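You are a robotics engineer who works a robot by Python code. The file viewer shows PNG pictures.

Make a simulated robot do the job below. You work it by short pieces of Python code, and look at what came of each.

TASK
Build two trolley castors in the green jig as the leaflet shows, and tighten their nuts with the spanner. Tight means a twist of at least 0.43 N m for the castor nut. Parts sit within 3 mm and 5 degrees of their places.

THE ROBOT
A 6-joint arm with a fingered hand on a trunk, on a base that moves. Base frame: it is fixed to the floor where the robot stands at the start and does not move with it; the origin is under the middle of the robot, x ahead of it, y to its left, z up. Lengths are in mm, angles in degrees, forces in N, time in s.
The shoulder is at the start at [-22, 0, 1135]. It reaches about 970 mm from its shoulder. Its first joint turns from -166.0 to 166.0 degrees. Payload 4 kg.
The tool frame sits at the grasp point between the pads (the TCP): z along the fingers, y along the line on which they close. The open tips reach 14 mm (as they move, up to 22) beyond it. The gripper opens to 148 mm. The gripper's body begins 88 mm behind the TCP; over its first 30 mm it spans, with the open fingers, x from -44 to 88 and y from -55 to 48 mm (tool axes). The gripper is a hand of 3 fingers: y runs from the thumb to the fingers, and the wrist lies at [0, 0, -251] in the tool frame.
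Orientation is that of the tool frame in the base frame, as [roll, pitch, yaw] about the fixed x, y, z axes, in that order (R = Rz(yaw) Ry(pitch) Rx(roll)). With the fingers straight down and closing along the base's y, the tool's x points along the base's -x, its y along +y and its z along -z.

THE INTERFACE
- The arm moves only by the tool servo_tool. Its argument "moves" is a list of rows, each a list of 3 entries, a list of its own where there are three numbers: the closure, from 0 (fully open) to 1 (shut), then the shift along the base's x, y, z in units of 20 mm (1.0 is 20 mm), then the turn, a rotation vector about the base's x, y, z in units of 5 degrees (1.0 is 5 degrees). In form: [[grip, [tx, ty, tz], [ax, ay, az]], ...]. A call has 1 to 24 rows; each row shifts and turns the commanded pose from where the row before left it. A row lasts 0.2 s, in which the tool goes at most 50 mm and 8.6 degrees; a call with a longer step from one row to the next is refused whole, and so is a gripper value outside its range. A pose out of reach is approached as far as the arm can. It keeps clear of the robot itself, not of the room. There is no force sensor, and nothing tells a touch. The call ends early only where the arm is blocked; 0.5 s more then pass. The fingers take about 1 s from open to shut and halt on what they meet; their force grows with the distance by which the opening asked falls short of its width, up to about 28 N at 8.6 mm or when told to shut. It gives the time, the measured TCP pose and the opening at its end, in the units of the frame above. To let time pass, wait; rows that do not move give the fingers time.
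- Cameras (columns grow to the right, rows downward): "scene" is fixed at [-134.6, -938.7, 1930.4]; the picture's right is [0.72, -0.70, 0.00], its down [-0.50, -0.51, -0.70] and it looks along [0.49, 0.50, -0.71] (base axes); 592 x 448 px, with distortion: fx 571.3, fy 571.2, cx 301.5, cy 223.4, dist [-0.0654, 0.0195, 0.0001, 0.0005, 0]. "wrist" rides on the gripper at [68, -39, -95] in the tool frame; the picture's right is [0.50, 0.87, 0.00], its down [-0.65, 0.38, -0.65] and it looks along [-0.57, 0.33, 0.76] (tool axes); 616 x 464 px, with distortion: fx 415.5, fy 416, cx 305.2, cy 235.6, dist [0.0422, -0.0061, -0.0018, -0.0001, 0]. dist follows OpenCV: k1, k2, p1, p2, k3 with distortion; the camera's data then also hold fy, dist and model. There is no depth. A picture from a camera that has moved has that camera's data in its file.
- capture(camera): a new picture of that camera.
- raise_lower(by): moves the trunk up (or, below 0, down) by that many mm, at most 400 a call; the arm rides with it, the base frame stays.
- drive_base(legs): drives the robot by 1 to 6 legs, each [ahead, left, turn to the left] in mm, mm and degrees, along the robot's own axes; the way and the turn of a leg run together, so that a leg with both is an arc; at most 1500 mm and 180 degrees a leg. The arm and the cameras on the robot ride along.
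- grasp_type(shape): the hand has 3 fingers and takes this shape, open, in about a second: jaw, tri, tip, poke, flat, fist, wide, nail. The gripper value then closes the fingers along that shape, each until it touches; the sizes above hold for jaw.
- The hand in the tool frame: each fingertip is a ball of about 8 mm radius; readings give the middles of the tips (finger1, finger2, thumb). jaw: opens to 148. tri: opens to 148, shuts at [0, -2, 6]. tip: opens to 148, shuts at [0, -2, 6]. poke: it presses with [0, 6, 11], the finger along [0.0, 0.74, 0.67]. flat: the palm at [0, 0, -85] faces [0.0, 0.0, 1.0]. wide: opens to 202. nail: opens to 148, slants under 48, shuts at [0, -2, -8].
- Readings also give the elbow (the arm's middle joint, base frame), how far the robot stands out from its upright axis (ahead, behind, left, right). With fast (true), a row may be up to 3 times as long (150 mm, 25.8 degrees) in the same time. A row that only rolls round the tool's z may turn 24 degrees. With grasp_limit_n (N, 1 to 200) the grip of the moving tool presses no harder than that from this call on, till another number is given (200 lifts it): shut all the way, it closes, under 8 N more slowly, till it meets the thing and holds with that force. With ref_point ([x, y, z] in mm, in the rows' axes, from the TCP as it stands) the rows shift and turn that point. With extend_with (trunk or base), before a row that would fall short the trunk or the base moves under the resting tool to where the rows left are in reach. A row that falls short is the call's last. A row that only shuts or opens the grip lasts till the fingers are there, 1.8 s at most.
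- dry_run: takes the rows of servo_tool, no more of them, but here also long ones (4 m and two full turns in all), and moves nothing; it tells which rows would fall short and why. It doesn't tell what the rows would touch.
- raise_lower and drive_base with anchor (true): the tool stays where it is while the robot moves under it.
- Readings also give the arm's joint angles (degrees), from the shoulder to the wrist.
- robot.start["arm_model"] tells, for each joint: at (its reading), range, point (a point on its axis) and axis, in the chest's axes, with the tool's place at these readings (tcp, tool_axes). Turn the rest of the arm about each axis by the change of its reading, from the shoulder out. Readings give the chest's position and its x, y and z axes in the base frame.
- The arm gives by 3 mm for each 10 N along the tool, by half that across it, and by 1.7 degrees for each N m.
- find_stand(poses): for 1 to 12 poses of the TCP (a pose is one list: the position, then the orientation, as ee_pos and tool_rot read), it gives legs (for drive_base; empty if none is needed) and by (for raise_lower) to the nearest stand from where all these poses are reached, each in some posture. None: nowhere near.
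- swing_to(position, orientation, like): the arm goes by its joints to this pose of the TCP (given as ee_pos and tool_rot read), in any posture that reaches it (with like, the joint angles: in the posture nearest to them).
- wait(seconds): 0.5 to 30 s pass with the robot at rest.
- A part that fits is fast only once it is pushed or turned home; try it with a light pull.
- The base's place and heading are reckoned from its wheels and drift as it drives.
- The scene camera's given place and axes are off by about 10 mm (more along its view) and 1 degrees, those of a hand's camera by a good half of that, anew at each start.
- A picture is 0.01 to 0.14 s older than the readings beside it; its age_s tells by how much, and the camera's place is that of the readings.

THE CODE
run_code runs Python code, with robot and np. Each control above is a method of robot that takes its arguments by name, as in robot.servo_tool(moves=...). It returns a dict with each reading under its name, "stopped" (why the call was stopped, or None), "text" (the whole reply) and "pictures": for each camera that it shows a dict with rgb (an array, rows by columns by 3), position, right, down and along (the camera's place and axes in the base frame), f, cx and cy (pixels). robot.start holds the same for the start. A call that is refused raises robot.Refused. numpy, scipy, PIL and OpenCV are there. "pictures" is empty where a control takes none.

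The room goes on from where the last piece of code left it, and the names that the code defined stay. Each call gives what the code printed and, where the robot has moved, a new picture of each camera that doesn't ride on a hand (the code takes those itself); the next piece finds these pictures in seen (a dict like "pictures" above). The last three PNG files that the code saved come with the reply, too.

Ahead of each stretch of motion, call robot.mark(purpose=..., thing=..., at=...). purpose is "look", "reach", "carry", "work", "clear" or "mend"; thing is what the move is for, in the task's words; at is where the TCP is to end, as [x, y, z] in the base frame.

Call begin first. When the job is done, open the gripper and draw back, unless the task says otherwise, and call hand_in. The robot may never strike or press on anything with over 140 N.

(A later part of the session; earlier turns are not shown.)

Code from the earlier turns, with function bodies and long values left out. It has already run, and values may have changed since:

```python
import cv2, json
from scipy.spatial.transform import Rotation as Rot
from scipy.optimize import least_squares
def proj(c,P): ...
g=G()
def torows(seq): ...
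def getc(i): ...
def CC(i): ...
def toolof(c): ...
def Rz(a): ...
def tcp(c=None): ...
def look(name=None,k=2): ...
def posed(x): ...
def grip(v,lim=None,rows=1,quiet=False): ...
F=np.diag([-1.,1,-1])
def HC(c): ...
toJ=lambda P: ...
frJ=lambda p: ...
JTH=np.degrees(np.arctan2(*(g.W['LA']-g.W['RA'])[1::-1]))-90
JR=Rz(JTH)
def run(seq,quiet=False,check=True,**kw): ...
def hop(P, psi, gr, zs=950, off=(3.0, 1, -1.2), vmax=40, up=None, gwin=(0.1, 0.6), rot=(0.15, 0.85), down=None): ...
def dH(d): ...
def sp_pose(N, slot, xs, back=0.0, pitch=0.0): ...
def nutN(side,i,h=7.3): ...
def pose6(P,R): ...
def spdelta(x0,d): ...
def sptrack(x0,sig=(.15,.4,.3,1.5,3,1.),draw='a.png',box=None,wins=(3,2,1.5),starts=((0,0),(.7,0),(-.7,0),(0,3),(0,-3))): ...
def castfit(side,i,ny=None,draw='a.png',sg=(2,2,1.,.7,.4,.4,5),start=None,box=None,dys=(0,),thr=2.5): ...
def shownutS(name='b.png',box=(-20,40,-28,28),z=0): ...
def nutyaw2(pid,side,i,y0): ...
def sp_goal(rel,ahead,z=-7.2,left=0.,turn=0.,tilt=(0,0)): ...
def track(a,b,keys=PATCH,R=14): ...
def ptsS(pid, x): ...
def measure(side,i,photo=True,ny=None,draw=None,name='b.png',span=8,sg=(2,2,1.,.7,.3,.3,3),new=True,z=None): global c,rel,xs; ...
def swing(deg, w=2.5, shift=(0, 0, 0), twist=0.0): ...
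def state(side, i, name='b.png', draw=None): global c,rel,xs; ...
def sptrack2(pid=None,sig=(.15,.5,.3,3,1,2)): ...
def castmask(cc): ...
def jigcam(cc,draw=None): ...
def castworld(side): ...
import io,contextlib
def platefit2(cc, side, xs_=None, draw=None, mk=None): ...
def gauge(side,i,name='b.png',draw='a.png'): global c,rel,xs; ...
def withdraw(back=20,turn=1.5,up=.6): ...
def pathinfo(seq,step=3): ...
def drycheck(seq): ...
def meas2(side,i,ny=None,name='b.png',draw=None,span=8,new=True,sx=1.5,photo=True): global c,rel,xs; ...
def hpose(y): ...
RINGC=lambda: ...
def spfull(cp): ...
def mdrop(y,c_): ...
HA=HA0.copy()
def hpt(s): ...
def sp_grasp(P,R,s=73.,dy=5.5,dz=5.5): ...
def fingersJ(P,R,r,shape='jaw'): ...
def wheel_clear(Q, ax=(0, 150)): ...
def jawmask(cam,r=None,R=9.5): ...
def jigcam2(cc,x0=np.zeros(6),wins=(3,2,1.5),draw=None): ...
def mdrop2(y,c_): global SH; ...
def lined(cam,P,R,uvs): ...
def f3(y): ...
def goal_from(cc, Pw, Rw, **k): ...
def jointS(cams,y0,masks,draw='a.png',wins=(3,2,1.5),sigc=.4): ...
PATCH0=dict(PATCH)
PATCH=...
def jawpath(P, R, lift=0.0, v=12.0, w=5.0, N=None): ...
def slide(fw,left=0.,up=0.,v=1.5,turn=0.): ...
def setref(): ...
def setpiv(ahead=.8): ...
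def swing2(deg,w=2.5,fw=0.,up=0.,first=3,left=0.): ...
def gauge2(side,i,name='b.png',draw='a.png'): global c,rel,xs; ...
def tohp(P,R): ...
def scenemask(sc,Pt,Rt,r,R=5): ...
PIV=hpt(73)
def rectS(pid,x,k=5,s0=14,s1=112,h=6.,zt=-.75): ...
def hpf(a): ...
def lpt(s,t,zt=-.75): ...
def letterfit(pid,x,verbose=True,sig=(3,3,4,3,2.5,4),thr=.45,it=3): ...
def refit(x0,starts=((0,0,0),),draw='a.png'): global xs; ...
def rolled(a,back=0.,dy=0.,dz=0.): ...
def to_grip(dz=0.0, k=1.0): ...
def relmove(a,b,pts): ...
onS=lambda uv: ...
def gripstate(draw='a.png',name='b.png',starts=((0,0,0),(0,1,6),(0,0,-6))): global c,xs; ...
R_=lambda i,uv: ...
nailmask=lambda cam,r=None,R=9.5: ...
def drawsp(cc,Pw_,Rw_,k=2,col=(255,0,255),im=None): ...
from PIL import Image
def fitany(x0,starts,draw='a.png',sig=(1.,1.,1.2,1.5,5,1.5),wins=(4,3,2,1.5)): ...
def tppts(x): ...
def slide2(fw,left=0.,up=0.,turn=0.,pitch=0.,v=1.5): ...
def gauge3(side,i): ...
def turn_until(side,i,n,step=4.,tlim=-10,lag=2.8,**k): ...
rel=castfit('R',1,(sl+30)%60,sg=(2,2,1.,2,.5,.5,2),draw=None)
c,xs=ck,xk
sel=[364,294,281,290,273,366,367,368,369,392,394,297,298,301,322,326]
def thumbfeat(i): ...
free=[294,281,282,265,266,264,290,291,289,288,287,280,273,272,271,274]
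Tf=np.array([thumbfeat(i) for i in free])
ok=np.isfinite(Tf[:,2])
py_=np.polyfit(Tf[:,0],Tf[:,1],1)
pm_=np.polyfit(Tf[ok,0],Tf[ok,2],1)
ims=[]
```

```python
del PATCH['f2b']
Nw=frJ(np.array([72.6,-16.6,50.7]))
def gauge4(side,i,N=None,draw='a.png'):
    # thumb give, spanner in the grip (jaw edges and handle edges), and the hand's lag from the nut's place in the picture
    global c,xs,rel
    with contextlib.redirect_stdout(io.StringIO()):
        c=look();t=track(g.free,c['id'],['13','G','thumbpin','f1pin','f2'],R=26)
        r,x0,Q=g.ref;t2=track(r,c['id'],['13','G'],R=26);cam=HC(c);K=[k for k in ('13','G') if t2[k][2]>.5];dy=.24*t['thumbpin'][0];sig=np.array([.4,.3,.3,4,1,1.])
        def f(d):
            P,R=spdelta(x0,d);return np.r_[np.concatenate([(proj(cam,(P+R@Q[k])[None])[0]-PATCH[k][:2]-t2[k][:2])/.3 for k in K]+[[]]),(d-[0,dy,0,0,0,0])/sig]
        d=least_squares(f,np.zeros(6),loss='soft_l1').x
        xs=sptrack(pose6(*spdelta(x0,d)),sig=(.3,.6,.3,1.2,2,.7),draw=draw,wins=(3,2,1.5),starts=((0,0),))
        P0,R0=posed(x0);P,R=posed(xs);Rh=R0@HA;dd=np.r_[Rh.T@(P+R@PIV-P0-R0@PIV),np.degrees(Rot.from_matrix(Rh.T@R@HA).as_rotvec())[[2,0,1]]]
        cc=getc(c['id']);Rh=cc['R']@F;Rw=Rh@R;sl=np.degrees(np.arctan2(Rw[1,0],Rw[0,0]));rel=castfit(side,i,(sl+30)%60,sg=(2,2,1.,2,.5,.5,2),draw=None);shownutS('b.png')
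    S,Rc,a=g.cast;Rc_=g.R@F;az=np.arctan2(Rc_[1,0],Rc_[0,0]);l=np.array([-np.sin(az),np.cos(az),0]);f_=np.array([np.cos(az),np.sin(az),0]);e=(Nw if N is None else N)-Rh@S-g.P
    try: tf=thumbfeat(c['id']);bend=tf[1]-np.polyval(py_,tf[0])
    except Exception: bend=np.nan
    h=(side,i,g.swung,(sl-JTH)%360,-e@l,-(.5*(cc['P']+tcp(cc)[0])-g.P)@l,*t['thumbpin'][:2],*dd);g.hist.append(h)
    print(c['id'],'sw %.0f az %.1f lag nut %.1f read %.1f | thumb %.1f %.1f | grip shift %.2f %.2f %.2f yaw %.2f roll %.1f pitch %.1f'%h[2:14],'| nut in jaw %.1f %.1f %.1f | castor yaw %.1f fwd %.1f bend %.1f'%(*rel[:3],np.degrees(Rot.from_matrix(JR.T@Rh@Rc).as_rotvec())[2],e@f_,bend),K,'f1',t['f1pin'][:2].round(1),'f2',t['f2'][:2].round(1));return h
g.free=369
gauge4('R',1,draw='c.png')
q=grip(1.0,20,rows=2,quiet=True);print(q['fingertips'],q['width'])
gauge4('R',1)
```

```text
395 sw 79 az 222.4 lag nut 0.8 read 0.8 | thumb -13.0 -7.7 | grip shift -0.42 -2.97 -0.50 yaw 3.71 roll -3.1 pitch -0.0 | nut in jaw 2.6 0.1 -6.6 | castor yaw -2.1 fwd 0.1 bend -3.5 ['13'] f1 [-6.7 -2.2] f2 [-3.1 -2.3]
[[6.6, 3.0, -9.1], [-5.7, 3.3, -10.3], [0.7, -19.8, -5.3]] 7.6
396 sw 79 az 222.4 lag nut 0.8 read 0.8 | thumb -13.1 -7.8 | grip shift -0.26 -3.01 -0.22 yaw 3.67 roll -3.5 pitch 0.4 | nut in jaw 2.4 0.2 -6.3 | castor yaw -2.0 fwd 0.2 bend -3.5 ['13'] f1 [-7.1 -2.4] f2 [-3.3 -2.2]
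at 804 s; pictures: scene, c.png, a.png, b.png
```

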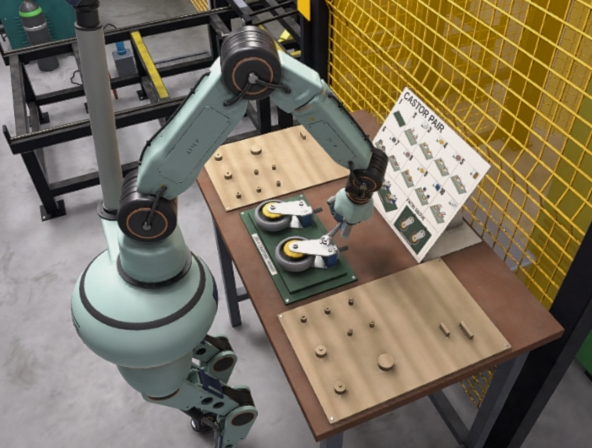

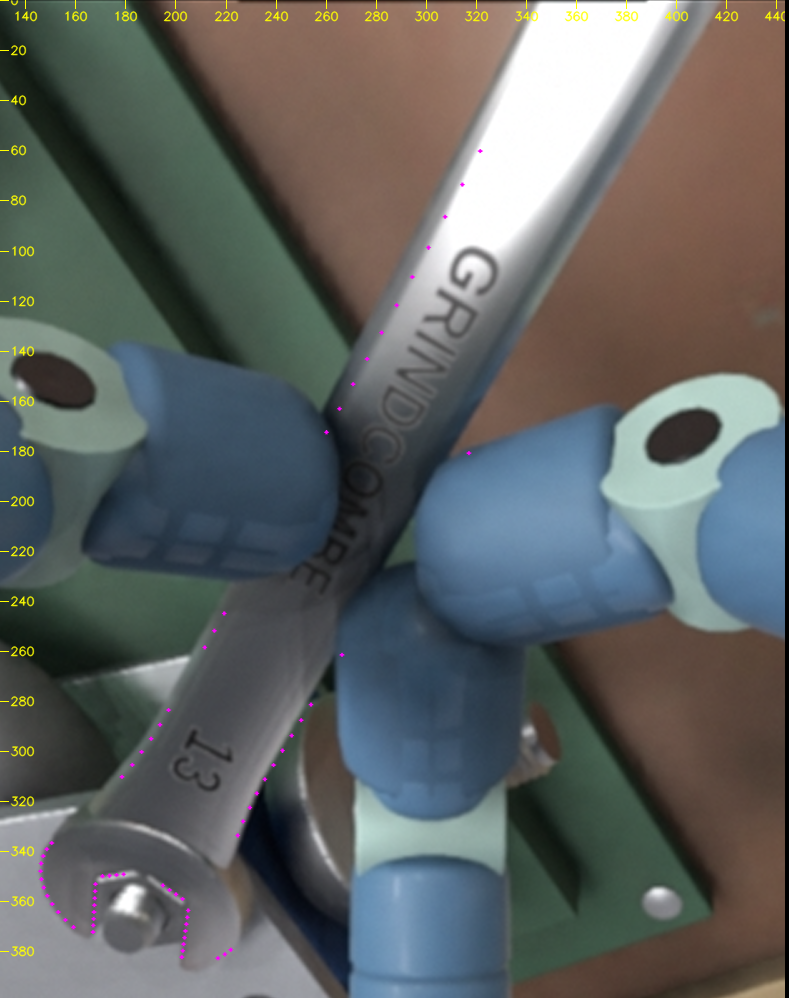

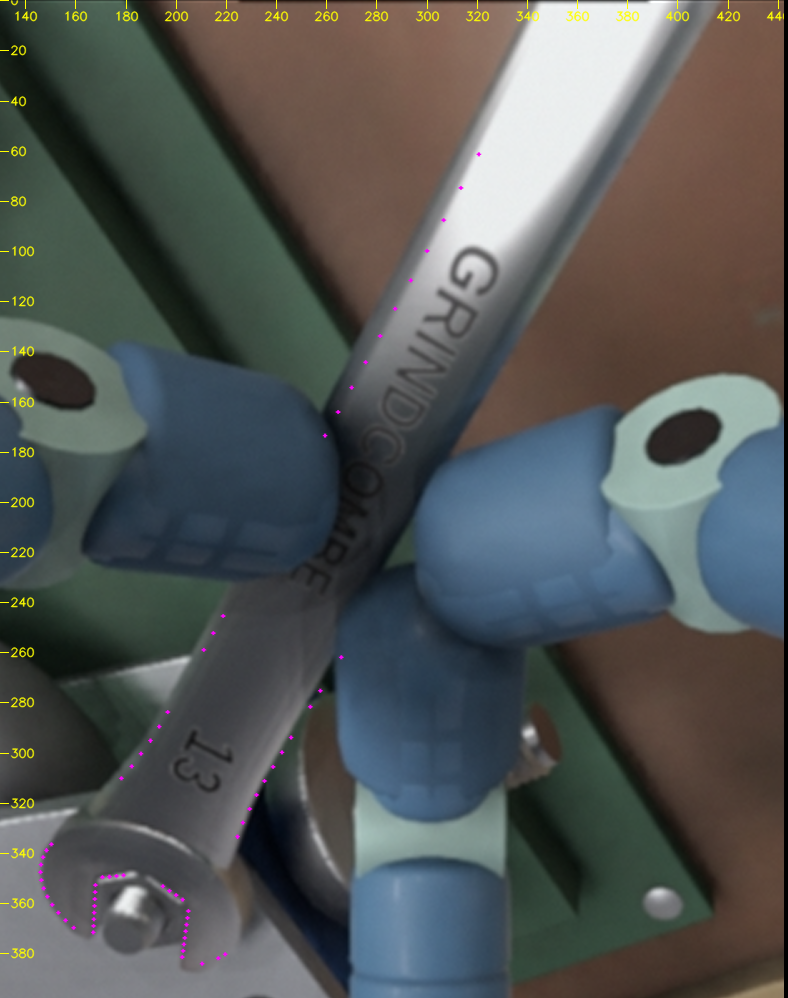

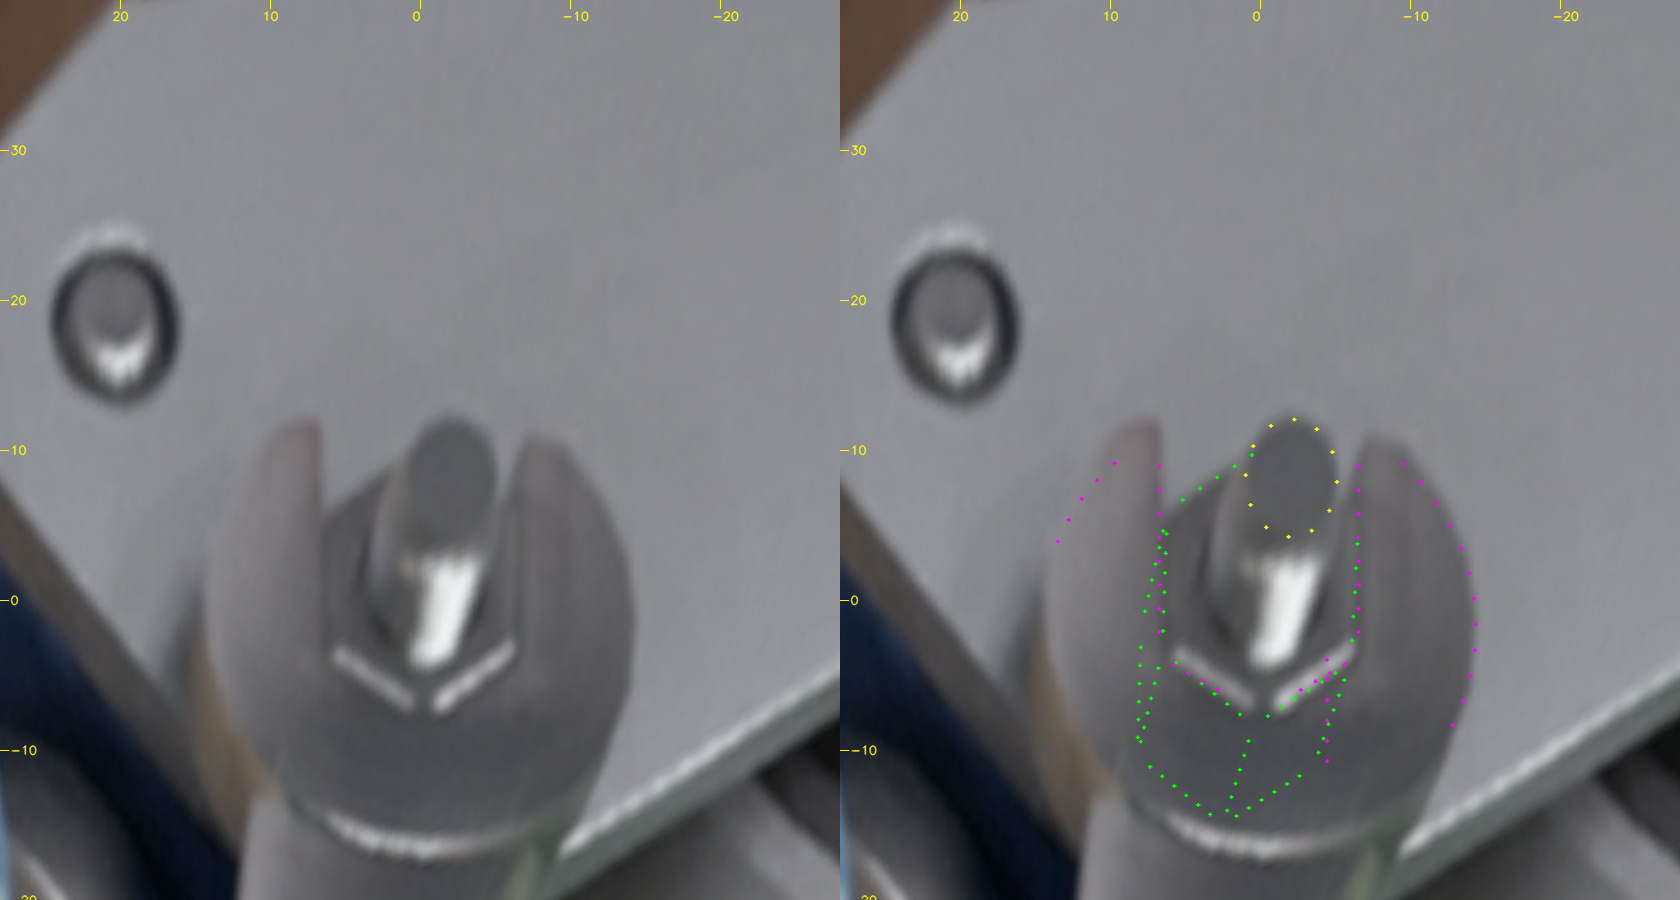

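```python
ck,xk=c,xs.copy()
c=CC(301);print(g.s319)
xa=fitany(pose6(*spdelta(g.ref[1],[9,-2.5,-1,0,18,0])),((0,0,0),(1,0,0),(-1,0,0),(0,1,0),(0,-1,0)),wins=(8,5,3,2,1.5),sig=(3,2,2,2,4,2),draw='c.png')
Pk=dict(PATCH);PATCH.update(PATCH0);NL=frJ(np.array([72.3,134.,50.7]))
for i in list(range(303,330)):
    c=CC(i);cc=getc(i);xs=xa
    Rw=toolof(c)[1]@F@posed(xs)[1];sl=np.degrees(np.arctan2(Rw[1,0],Rw[0,0]))
    with contextlib.redirect_stdout(io.StringIO()): castfit('L',1,(sl+30)%60,sg=(3,3,1.,2,.5,.5,2),draw='a.png' if i==326 else None);t=track(301,i,['thumbpin'],R=20)
    S,Rc,a=g.cast;Rh=cc['R']@F;Rc_=cc['cmdR']@F;az=np.arctan2(Rc_[1,0],Rc_[0,0]);l=np.array([-np.sin(az),np.cos(az),0]);f_=np.array([np.cos(az),np.sin(az),0])
    e=NL-Rh@S-cc['cmdP']
    print(i,'az %.1f'%((np.degrees(az)-JTH)%360),'S',S.round(2),'lag %.2f fwd %.2f up %.1f thumb %.1f'%(-e@l,e@f_,e[2],t['thumbpin'][0]),'castor yaw %.1f'%np.degrees(Rot.from_matrix(JR.T@Rh@Rc).as_rotvec())[2],'read %.1f'%(-(cc['P']-cc['cmdP'])@l))
PATCH.update(Pk);c,xs=ck,xk
```

```text
{'position': array([-138.82, -930.28, 1926.16]), 'right': array([ 0.71, -0.7 , -0.02]), 'down': array([-0.5 , -0.49, -0.71]), 'along': array([ 0.49,  0.51, -0.7 ]), 'f': 571.3, 'cx': 301.5, 'cy': 223.4, 'fy': 571.2, 'dist': array([-0.07,  0.02,  0.  ,  0.  ,  0.  ]), 'model': 'radial', 'age_s': 0.126, 'rgb': array([[[ 41,  81,  81],
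        [ 39,  78,  79],
        [ 39,  77,  79],
        ...,
        [156, 120,  27],
        [160, 122,  27],
        [175, 135,  36]],

       [[ 40,  78,  79],
        [ 40,  78,  80],
        [ 40,  78,  80],
        ...,
        [157, 121,  28],
        [158, 120,  23],
        [181, 140,  37]],

       [[ 39,  77,  79],
        [ 39,  77,  79],
        [ 38,  77,  78],
        ...,
        [155, 119,  23],
        [166, 127,  25],
        [200, 158,  50]],

       ...,

       [[160, 155, 158],
        [161, 156, 159],
        [163, 158, 161],
        ...,
        [ 86,  82,  84],
        [ 87,  83,  85],
        [ 86,  83,  84]],

       [[161, 156, 159],
        [162, 157, 160],
        [163, 158, 161],
        ...,
        [ 86,  82,  85],
        [ 86,  81,  83],
        [ 87,  83,  84]],

       [[162, 157, 161],
        [163, 159, 162],
        [163, 159, 161],
        ...,
        [ 87,  82,  86],
        [ 88,  83,  86],
        [ 87,  84,  84]]], shape=(448, 592, 3), dtype=uint8), 'id': 'S1'}
266 handle [ 5.91 -8.96  2.43] [ 1.75 32.43 -0.01]
377 handle [ 2.79 -8.17  2.72] [ 3.09 30.68 -0.23]
258 handle [ 8.88 -9.72  0.81] [ 0.25 39.86 -0.12]
257 handle [ 5.37 -9.08 -0.75] [ 0.14 41.28 -3.41]
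260 handle [ 6.34 -8.5  -3.08] [ 0.05 39.53 -1.88]
303 az 277.2 S [101.7   14.08  -5.22] lag 1.38 fwd 2.15 up -2.4 thumb -0.0 castor yaw -0.5 read 2.0
304 az 286.4 S [100.46   7.5   -5.74] lag -0.57 fwd -1.73 up -1.6 thumb -0.0 castor yaw -0.2 read -0.1
305 az 286.4 S [98.45  7.06 -4.41] lag -0.88 fwd -1.06 up -1.3 thumb -0.1 castor yaw -0.3 read 1.4
306 az 286.4 S [95.92  7.01 -4.51] lag -0.86 fwd -0.83 up -1.1 thumb -0.0 castor yaw -0.2 read 0.5
307 az 286.4 S [91.49  5.33 -4.54] lag -0.57 fwd -1.05 up -1.7 thumb -0.1 castor yaw -0.2 read 0.5
308 az 286.4 S [85.76  3.65 -4.17] lag 0.48 fwd -1.85 up -2.5 thumb -0.1 castor yaw -0.6 read 2.2
309 az 276.4 S [85.41  3.97 -3.76] lag 1.47 fwd -1.50 up -2.2 thumb -0.3 castor yaw -0.8 read 1.7
310 az 268.4 S [85.54  3.78 -5.8 ] lag 0.26 fwd -1.74 up -1.7 thumb -0.3 castor yaw -0.7 read 1.4
311 az 260.4 S [85.59  4.94 -4.97] lag 1.95 fwd -1.74 up -1.8 thumb -0.3 castor yaw -1.3 read 2.8
312 az 254.4 S [85.82  4.61 -5.92] lag 1.28 fwd -1.97 up -1.3 thumb -0.2 castor yaw -0.9 read 0.5
313 az 244.4 S [86.04  4.72 -3.88] lag 2.98 fwd -1.89 up -2.7 thumb -0.5 castor yaw -1.4 read 3.6
314 az 234.4 S [84.98  4.71 -4.77] lag 2.43 fwd -0.79 up -2.4 thumb -0.5 castor yaw -1.8 read 2.4
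315 az 224.4 S [84.23  4.77 -4.5 ] lag 2.90 fwd 0.13 up -2.2 thumb -0.2 castor yaw -1.5 read 3.1
316 az 212.4 S [84.    5.54 -2.98] lag 4.50 fwd 0.65 up -2.8 thumb -1.0 castor yaw -2.9 read 2.9
317 az 212.4 S [84.19  5.15 -3.02] lag 3.86 fwd 0.47 up -3.1 thumb -2.3 castor yaw -2.0 read 3.2
318 az 206.4 S [84.3   5.43 -3.18] lag 4.21 fwd 0.44 up -2.9 thumb -3.6 castor yaw -2.1 read 2.2
319 az 200.4 S [84.88  6.1  -3.25] lag 4.43 fwd -0.07 up -3.2 thumb -7.3 castor yaw -1.8 read 3.4
320 az 190.4 S [84.38  5.51 -5.14] lag 3.12 fwd 0.49 up -2.4 thumb -5.4 castor yaw -0.5 read 2.1
321 az 185.4 S [87.19  8.72 -4.8 ] lag 5.49 fwd -2.39 up -1.1 thumb -6.7 castor yaw -2.3 read 4.7
322 az 181.4 S [86.49  8.43 -2.98] lag 6.43 fwd -1.43 up -2.6 thumb -10.3 castor yaw -1.6 read 3.4
323 az 178.4 S [82.08  4.76 -3.72] lag 2.88 fwd 3.18 up -4.3 thumb -7.8 castor yaw -0.8 read 1.9
324 az 174.9 S [86.68  8.93 -5.63] lag 5.24 fwd -1.77 up -1.0 thumb -7.1 castor yaw -1.7 read 3.0
325 az 164.9 S [84.49  7.44 -3.57] lag 5.33 fwd 0.86 up -3.7 thumb -7.5 castor yaw -1.5 read 3.6
326 az 156.9 S [87.66  9.81 -4.93] lag 6.49 fwd -2.43 up -2.1 thumb -9.2 castor yaw -1.6 read 5.3
327 az 162.9 S [84.97  5.43 -5.88] lag 1.85 fwd 0.34 up -2.8 thumb -4.1 castor yaw -1.0 read 0.2
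328 az 164.4 S [101.69  12.34  -3.27] lag 2.12 fwd 2.21 up -4.0 thumb -0.7 castor yaw -0.8 read 0.7
329 az 164.4 S [100.7   12.14  -2.85] lag 2.20 fwd 3.24 up -4.3 thumb -0.7 castor yaw -1.1 read 0.7
at 804 s; pictures: c.png, a.png
```

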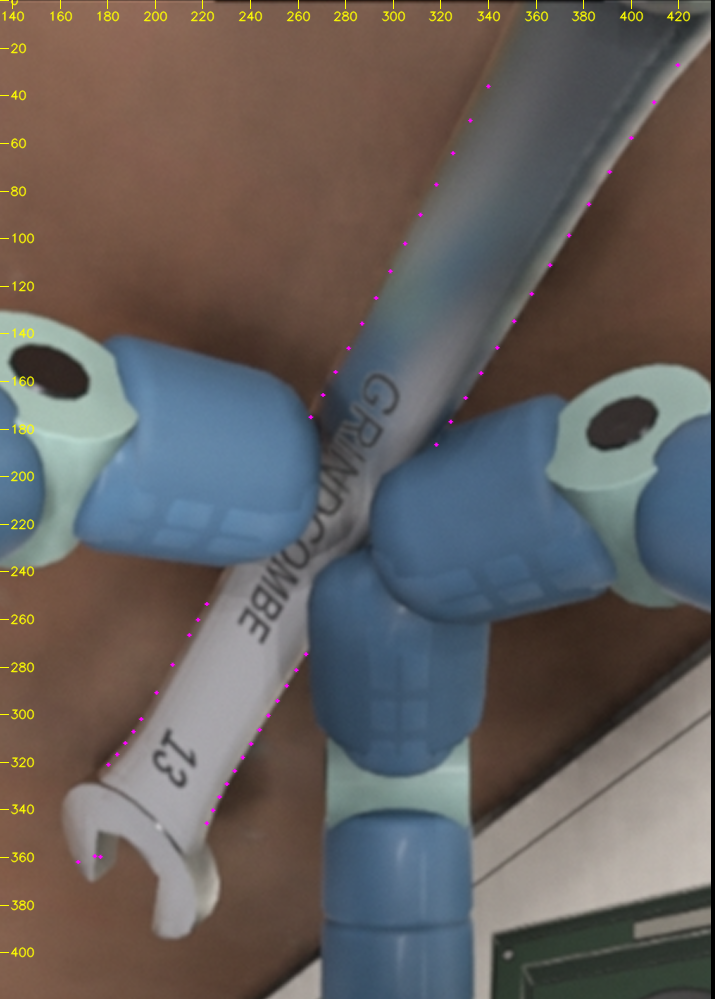

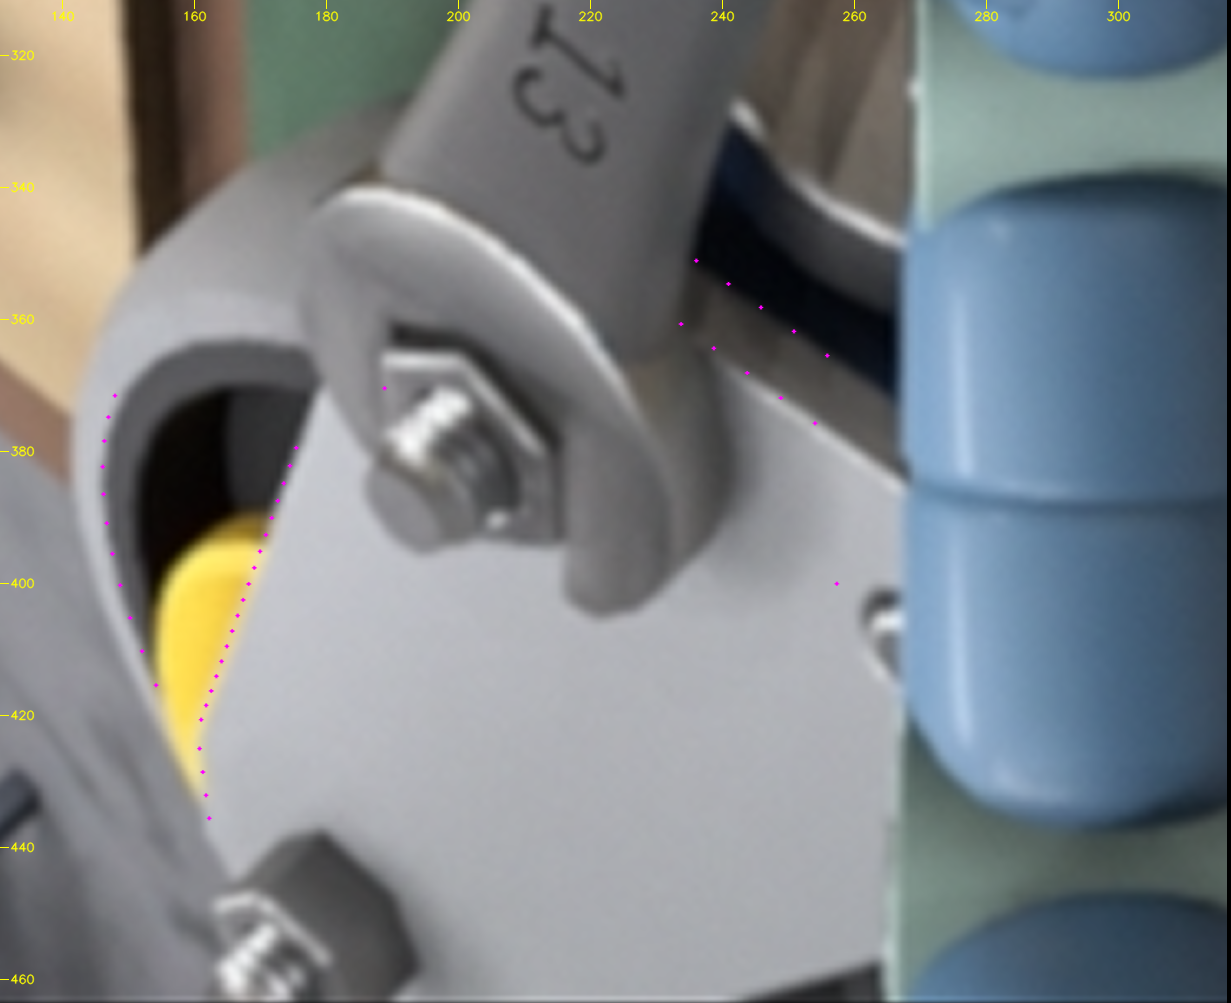

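```python
def swing2(deg,w=2.5,fw=0.,up=0.,first=3,left=0.,**kw):
    n=max(1,int(np.ceil(abs(deg)/w)));seq=[];Rw=g.R@F@posed(xs)[1];f_=Rw[:,0]*[1,1,0];l_=Rw[:,1]*[1,1,0]
    for k in range(1,n+1):
        Q=Rz(-deg*k/n);a=min(1,k/min(first,n));seq.append((g.piv+Q@(g.P+a*(fw*f_+left*l_+[0,0,up])-g.piv),Q@g.R,g.grip))
    g.swung+=deg;return run(seq,quiet=True,**kw)
robot.mark(purpose='clear',thing='spanner off the nut',at=[float(v) for v in g.piv+Rz(5.5)@(g.P-g.piv)])
swing2(-5.5,w=2.,grasp_limit_n=13)
gauge4('R',1)
```

```text
397 sw 74 az 225.2 lag nut -0.9 read -0.5 | thumb -7.4 -4.6 | grip shift -0.31 -1.31 -0.27 yaw 1.32 roll -2.9 pitch -0.5 | nut in jaw 2.8 0.4 -6.7 | castor yaw -1.9 fwd -0.4 bend -3.8 ['13'] f1 [-2.4  0.7] f2 [ 1.1 -1. ]
at 805 s; pictures: scene, a.png, b.png
```

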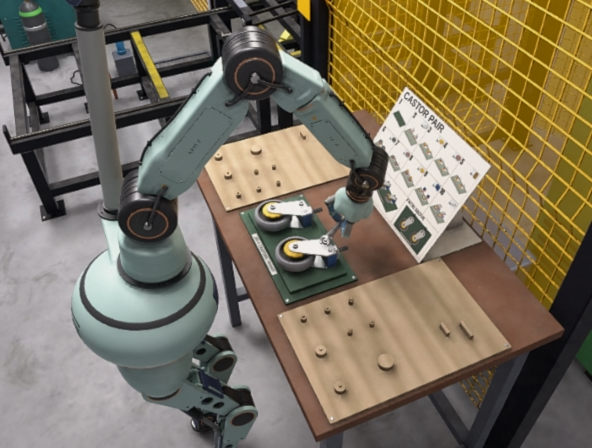

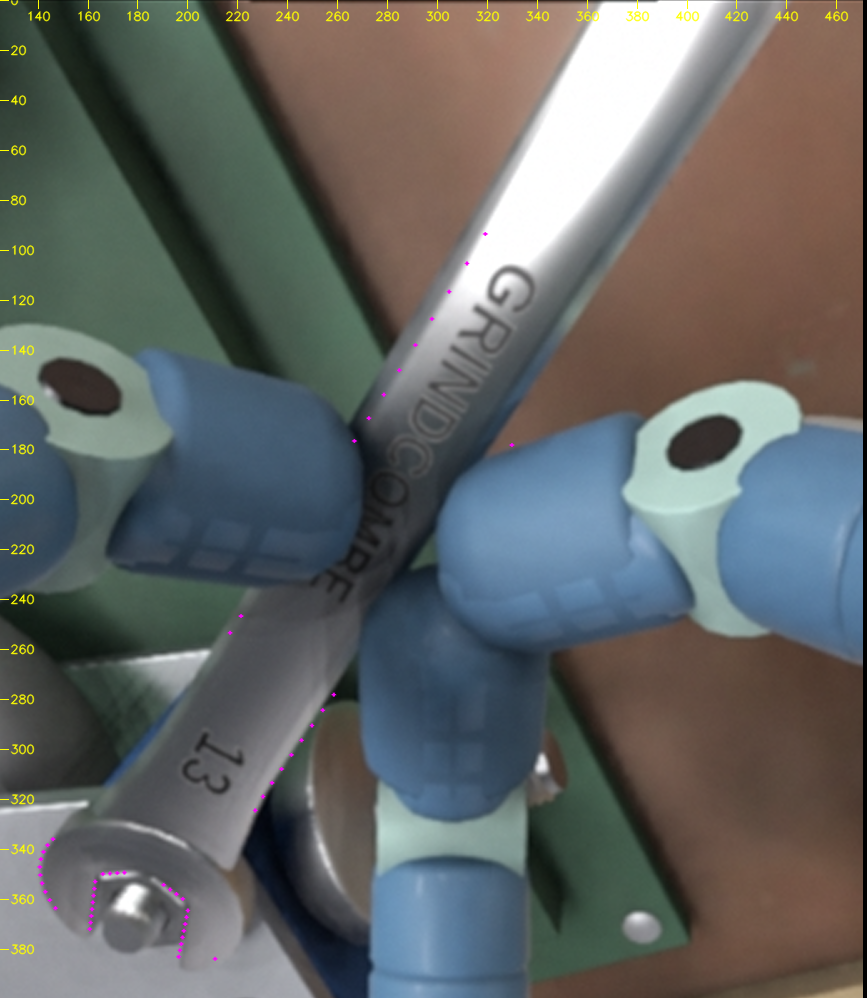

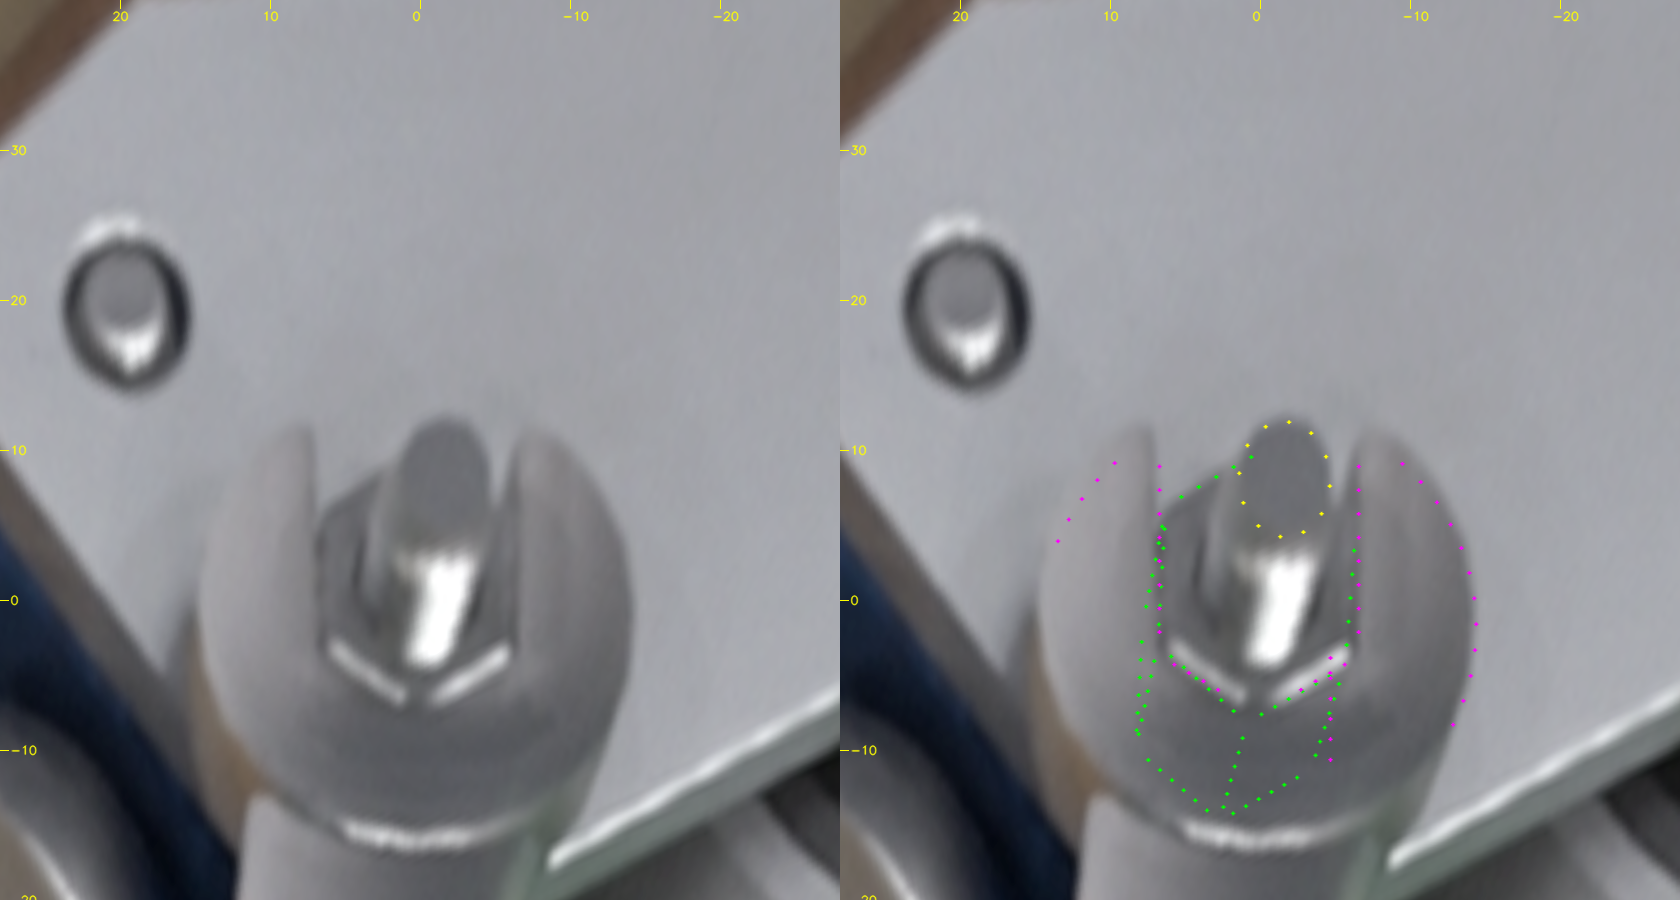

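```python
withdraw(back=20,turn=-.6,up=1.)
gauge4('R',1);print(g.last['fingertips'],g.last['width'])
```

```text
398 sw 74 az 225.1 lag nut -1.1 read -0.3 | thumb -6.4 -3.9 | grip shift -1.15 -1.78 -0.37 yaw 1.73 roll -2.4 pitch -0.3 | nut in jaw 21.7 0.0 -5.0 | castor yaw -1.9 fwd 1.5 bend -3.5 ['13'] f1 [-1.5  1.7] f2 [ 1.8 -0.8]
[[5.8, 5.1, -9.2], [-6.0, 5.1, -9.2], [0.7, -18.3, -5.9]] 7.7
at 807 s; pictures: scene, a.png, b.png
```

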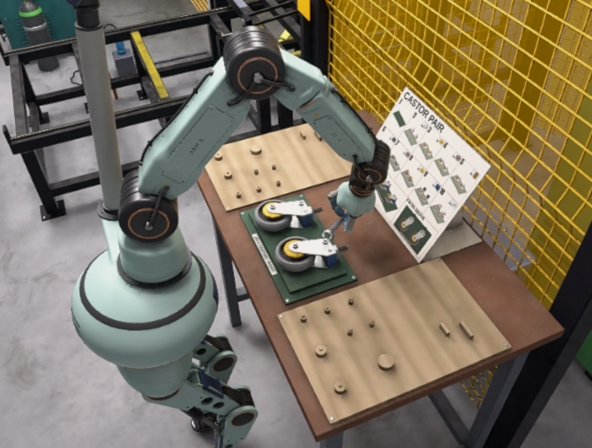

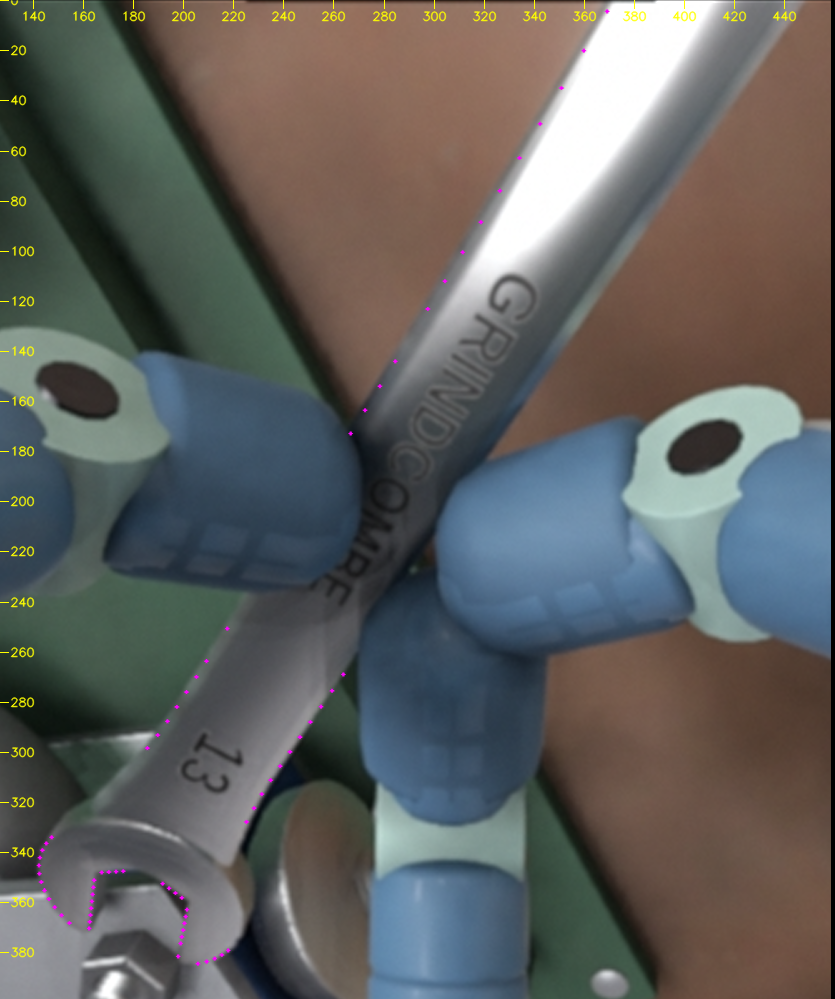

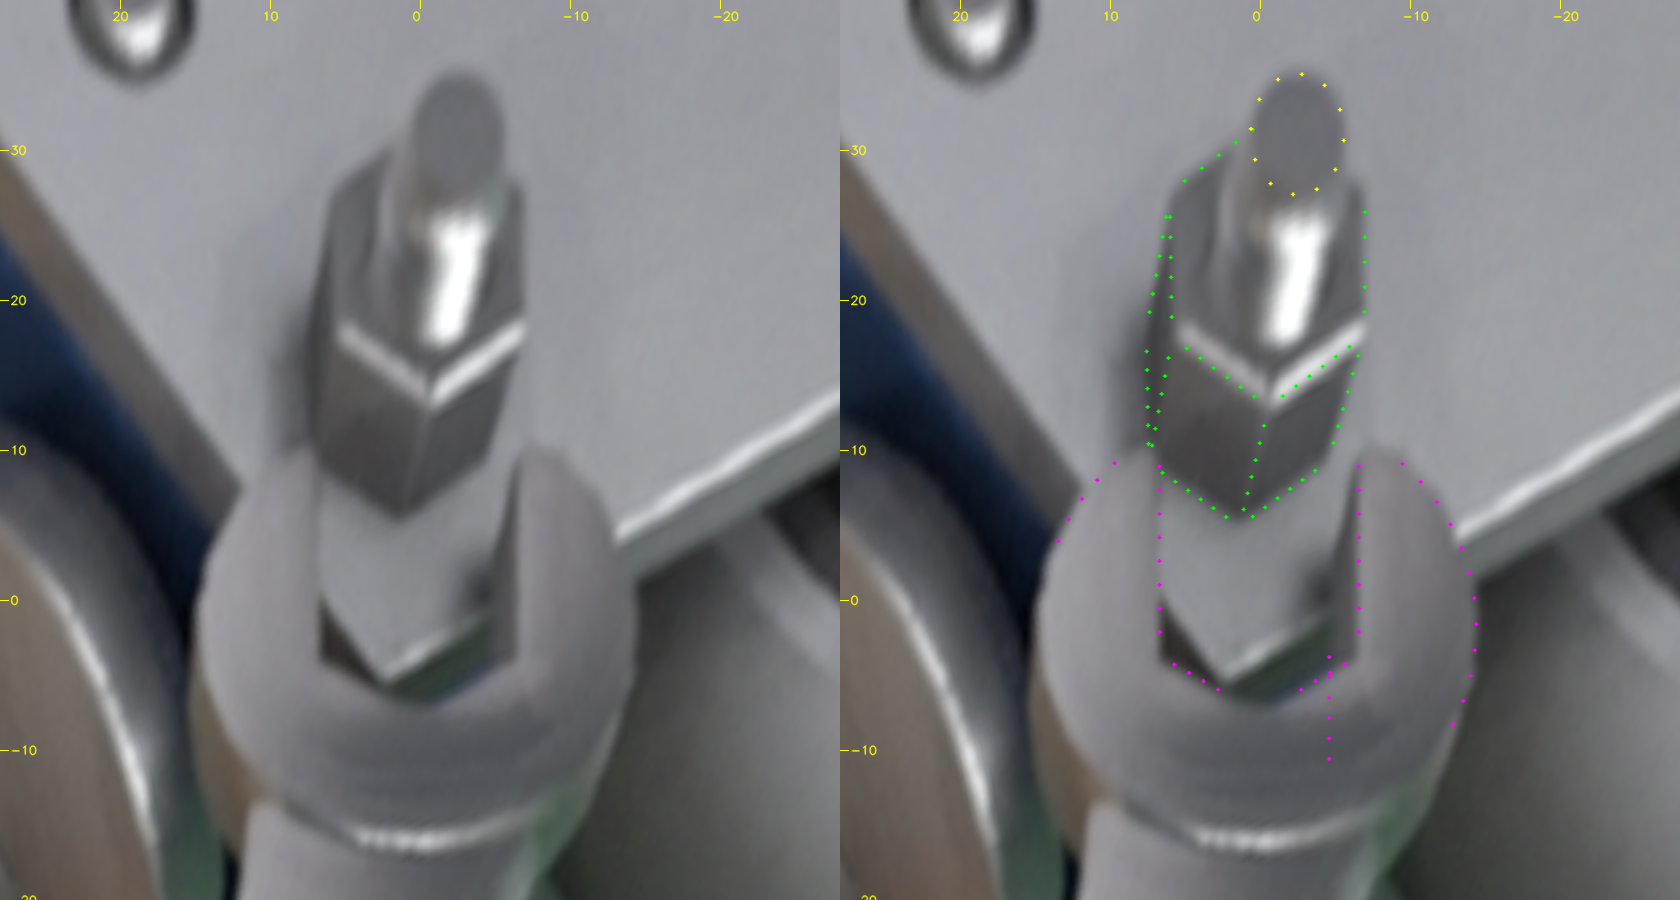

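```python
Ps,Rs=posed(xs);print('handle',Ps+Rs@hpt(74),'jaw',Ps,np.degrees(Rot.from_matrix(Rs@HA).as_rotvec())[[2,0,1]])
xs=pose6(*spdelta(xs,[.7,0.1,-.1,0,0,0]))
al=(16.2-1.9+36.4)%60+60;slot=al+195;print(al)
P,R=sp_pose(nutN('R',0,10.5),slot,xs,back=22,pitch=7.5)
seq=hop(P,R,1.,zs=940,off=(.5,-.7,-2.5),vmax=24,up=14,down=12);print(len(seq));pathinfo(seq,2);drycheck(seq)
sw=[(*sp_pose(nutN('R',0,7.1),slot-d,xs,back=.8,pitch=8),1.) for d in range(0,101,10)]
print(robot.dry_run(moves=torows([seq[len(seq)//2],seq[-1]]+sw))['text'][:300])
for P_,R_2,_ in sw[::2]:
    Q=np.vstack(fingersJ(P_,R_2,[8,8,18],'nail'));Pj,Rj=P_+R_2@F@Ps,R_2@F@Rs;H=toJ(Pj+np.array([hpt(s) for s in range(20,161,4)])@Rj.T)
    st=np.array([[72,-16,61],[72,134,61],[0,150,61]]);print('fingers to studs',(np.linalg.norm(Q[:,None]-st,axis=2).min(0)-12).round(),'lowest',Q[:,2].min().round(),'handle to studs',np.linalg.norm(H[:,None]-st,axis=2).min(0).round())
```

```text
handle [-4.24 -8.39  2.53] jaw [70.9  -6.4   6.48] [ 0.38 12.62 -0.42]
110.69999999999999
21
tcp [153.  30.  65.] jaw [88. -1. 63.] ring [218.  72.  80.] wrist [162. -54. 302.] cam [196.  62. 176.]
tcp [151.  30.  76.] jaw [86. -1. 74.] ring [216.  72.  91.] wrist [160. -53. 313.] cam [194.  63. 187.]
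tcp [129.  37.  77.] jaw [66.  1. 75.] ring [190.  84.  92.] wrist [143. -45. 314.] cam [168.  74. 188.]
tcp [104.  45.  78.] jaw [49. -2. 76.] ring [156. 102.  93.] wrist [131. -33. 315.] cam [136.  88. 189.]
tcp [80. 53. 78.] jaw [37. -6. 76.] ring [117. 120.  93.] wrist [122. -16. 316.] cam [100. 102. 189.]
tcp [55. 60. 78.] jaw [29. -7. 76.] ring [ 73. 135.  93.] wrist [111.   6. 317.] cam [ 60. 114. 189.]
tcp [30. 68. 78.] jaw [22. -4. 76.] ring [ 29. 145.  93.] wrist [ 96.  31. 318.] cam [ 21. 122. 189.]
tcp [ 6. 76. 78.] jaw [13.  4. 76.] ring [-13. 151.  93.] wrist [ 75.  54. 318.] cam [-16. 126. 188.]
tcp [-19.  83.  78.] jaw [-2. 13. 77.] ring [-47. 155.  93.] wrist [ 52.  72. 319.] cam [-48. 131. 188.]
tcp [-33.  88.  75.] jaw [-13.  18.  73.] ring [-63. 159.  89.] wrist [ 38.  78. 316.] cam [-63. 134. 185.]
tcp [-33.  88.  66.] jaw [-13.  18.  65.] ring [-63. 159.  80.] wrist [ 38.  78. 307.] cam [-63. 134. 176.]
tcp [-33.  88.  66.] jaw [-13.  18.  65.] ring [-63. 159.  80.] wrist [ 38.  78. 307.] cam [-63. 134. 176.]
every row is in reach
fingertips at the last pose, as now bent (base frame): [[503.0, -141.0, 944.0], [502.0, -154.0, 942.0], [480.0, -147.0, 946.0]]
every row is in reach
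fingertips at the last pose, as now bent (base frame): [[569.0, -268.0, 936.0], [556.0, -265.0, 934.0], [567.0, -244.0, 938.0]]
fingers to studs [64. 72. 39.] lowest 66.0 handle to studs [ 90. 116.  55.]
fingers to studs [49. 45. 49.] lowest 66.0 handle to studs [85. 75. 15.]
fingers to studs [36. 44. 67.] lowest 66.0 handle to studs [77. 28. 51.]
fingers to studs [27. 66. 73.] lowest 66.0 handle to studs [68. 32. 94.]
fingers to studs [18. 71. 92.] lowest 66.0 handle to studs [ 53.  79. 127.]
fingers to studs [  6.  85. 114.] lowest 66.0 handle to studs [ 31. 117. 145.]
at 807 s; pictures: scene
```

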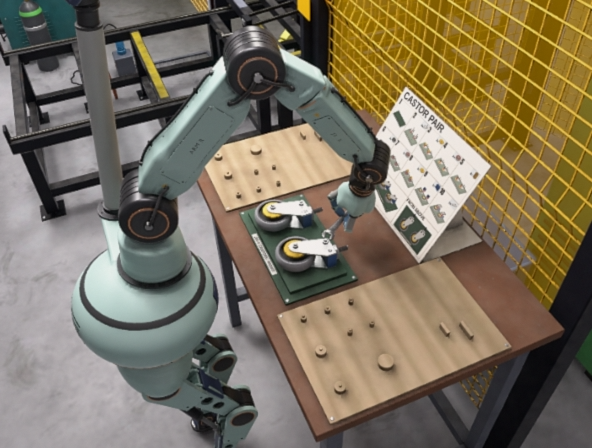

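```python
robot.mark(purpose='carry',thing='spanner to the right castor\'s axle nut',at=[float(v) for v in P])
q=run(seq,quiet=True);print(q['fingertips'],q['width'],q['joint angles'])
c=look('b.png')
x=fitany(pose6(*spdelta(xs,[-1.5,0,.5,0,0,0])),((0,0,0),(0,0,3),(.7,0,0),(0,-1,0)))
xl=letterfit(c['id'],pose6(*spdelta(x,[2.,.2,-.8,.2,.3,0.3])),thr=.55,sig=(2,2,2,2,3,2))
track(369,c['id']);track(398,c['id'])
```

```text
[[5.8, 5.1, -9.2], [-5.0, 5.0, -10.2], [0.7, -18.3, -5.9]] 7.7 [-5.6, 13.2, 0.0, 135.2, 4.9, 41.0, -18.2]
pic 399 tcp [ 497.71 -146.46  934.35] off [ 0.86 -0.45 -3.11] rot [ 0.13  0.08 -0.46] tips [ 7.72  7.07 18.31] [ -9.2 -10.2  -5.9]
623 handle [-5.59 -8.78  2.26] [ 0.65 12.09 -0.55]
623 handle [-5.59 -8.78  2.27] [ 0.65 12.09 -0.56]
473 handle [-4.21 -7.1   1.01] [-0.35 11.45 -0.97]
623 handle [-5.58 -8.78  2.26] [ 0.65 12.09 -0.55]
399 letters [('13', np.float32(0.96), np.float64(0.0), np.float64(-0.01))] 
   change [-0.14 -0.91  0.    0.68  0.47 -0.07] sd [0.98 0.26 1.15 0.25 0.74 0.46] handle in hand [-3.73 -9.3   1.35] yaw roll pitch [ 1.55 12.86 -0.42]
369 -> 399 13(-1.21 -5.15|0.95) MBE(-4.14 -7.51|0.73) G(-8.43 -10.57|0.85) slot(0.48 -3.36|0.91) thumbpin(-6.66 -4.02|0.97) f1pin(-1.41 1.54|0.94) f2(2.20 -0.79|0.94)
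398 -> 399 13(0.79 -1.10|0.91) MBE(-0.01 -0.15|0.94) G(0.57 -5.06|0.46) slot(0.99 -2.04|0.84) thumbpin(-0.27 0.08|0.86) f1pin(0.04 -0.10|0.98) f2(0.26 0.01|0.96)
at 812 s; pictures: scene, b.png, a.png
```

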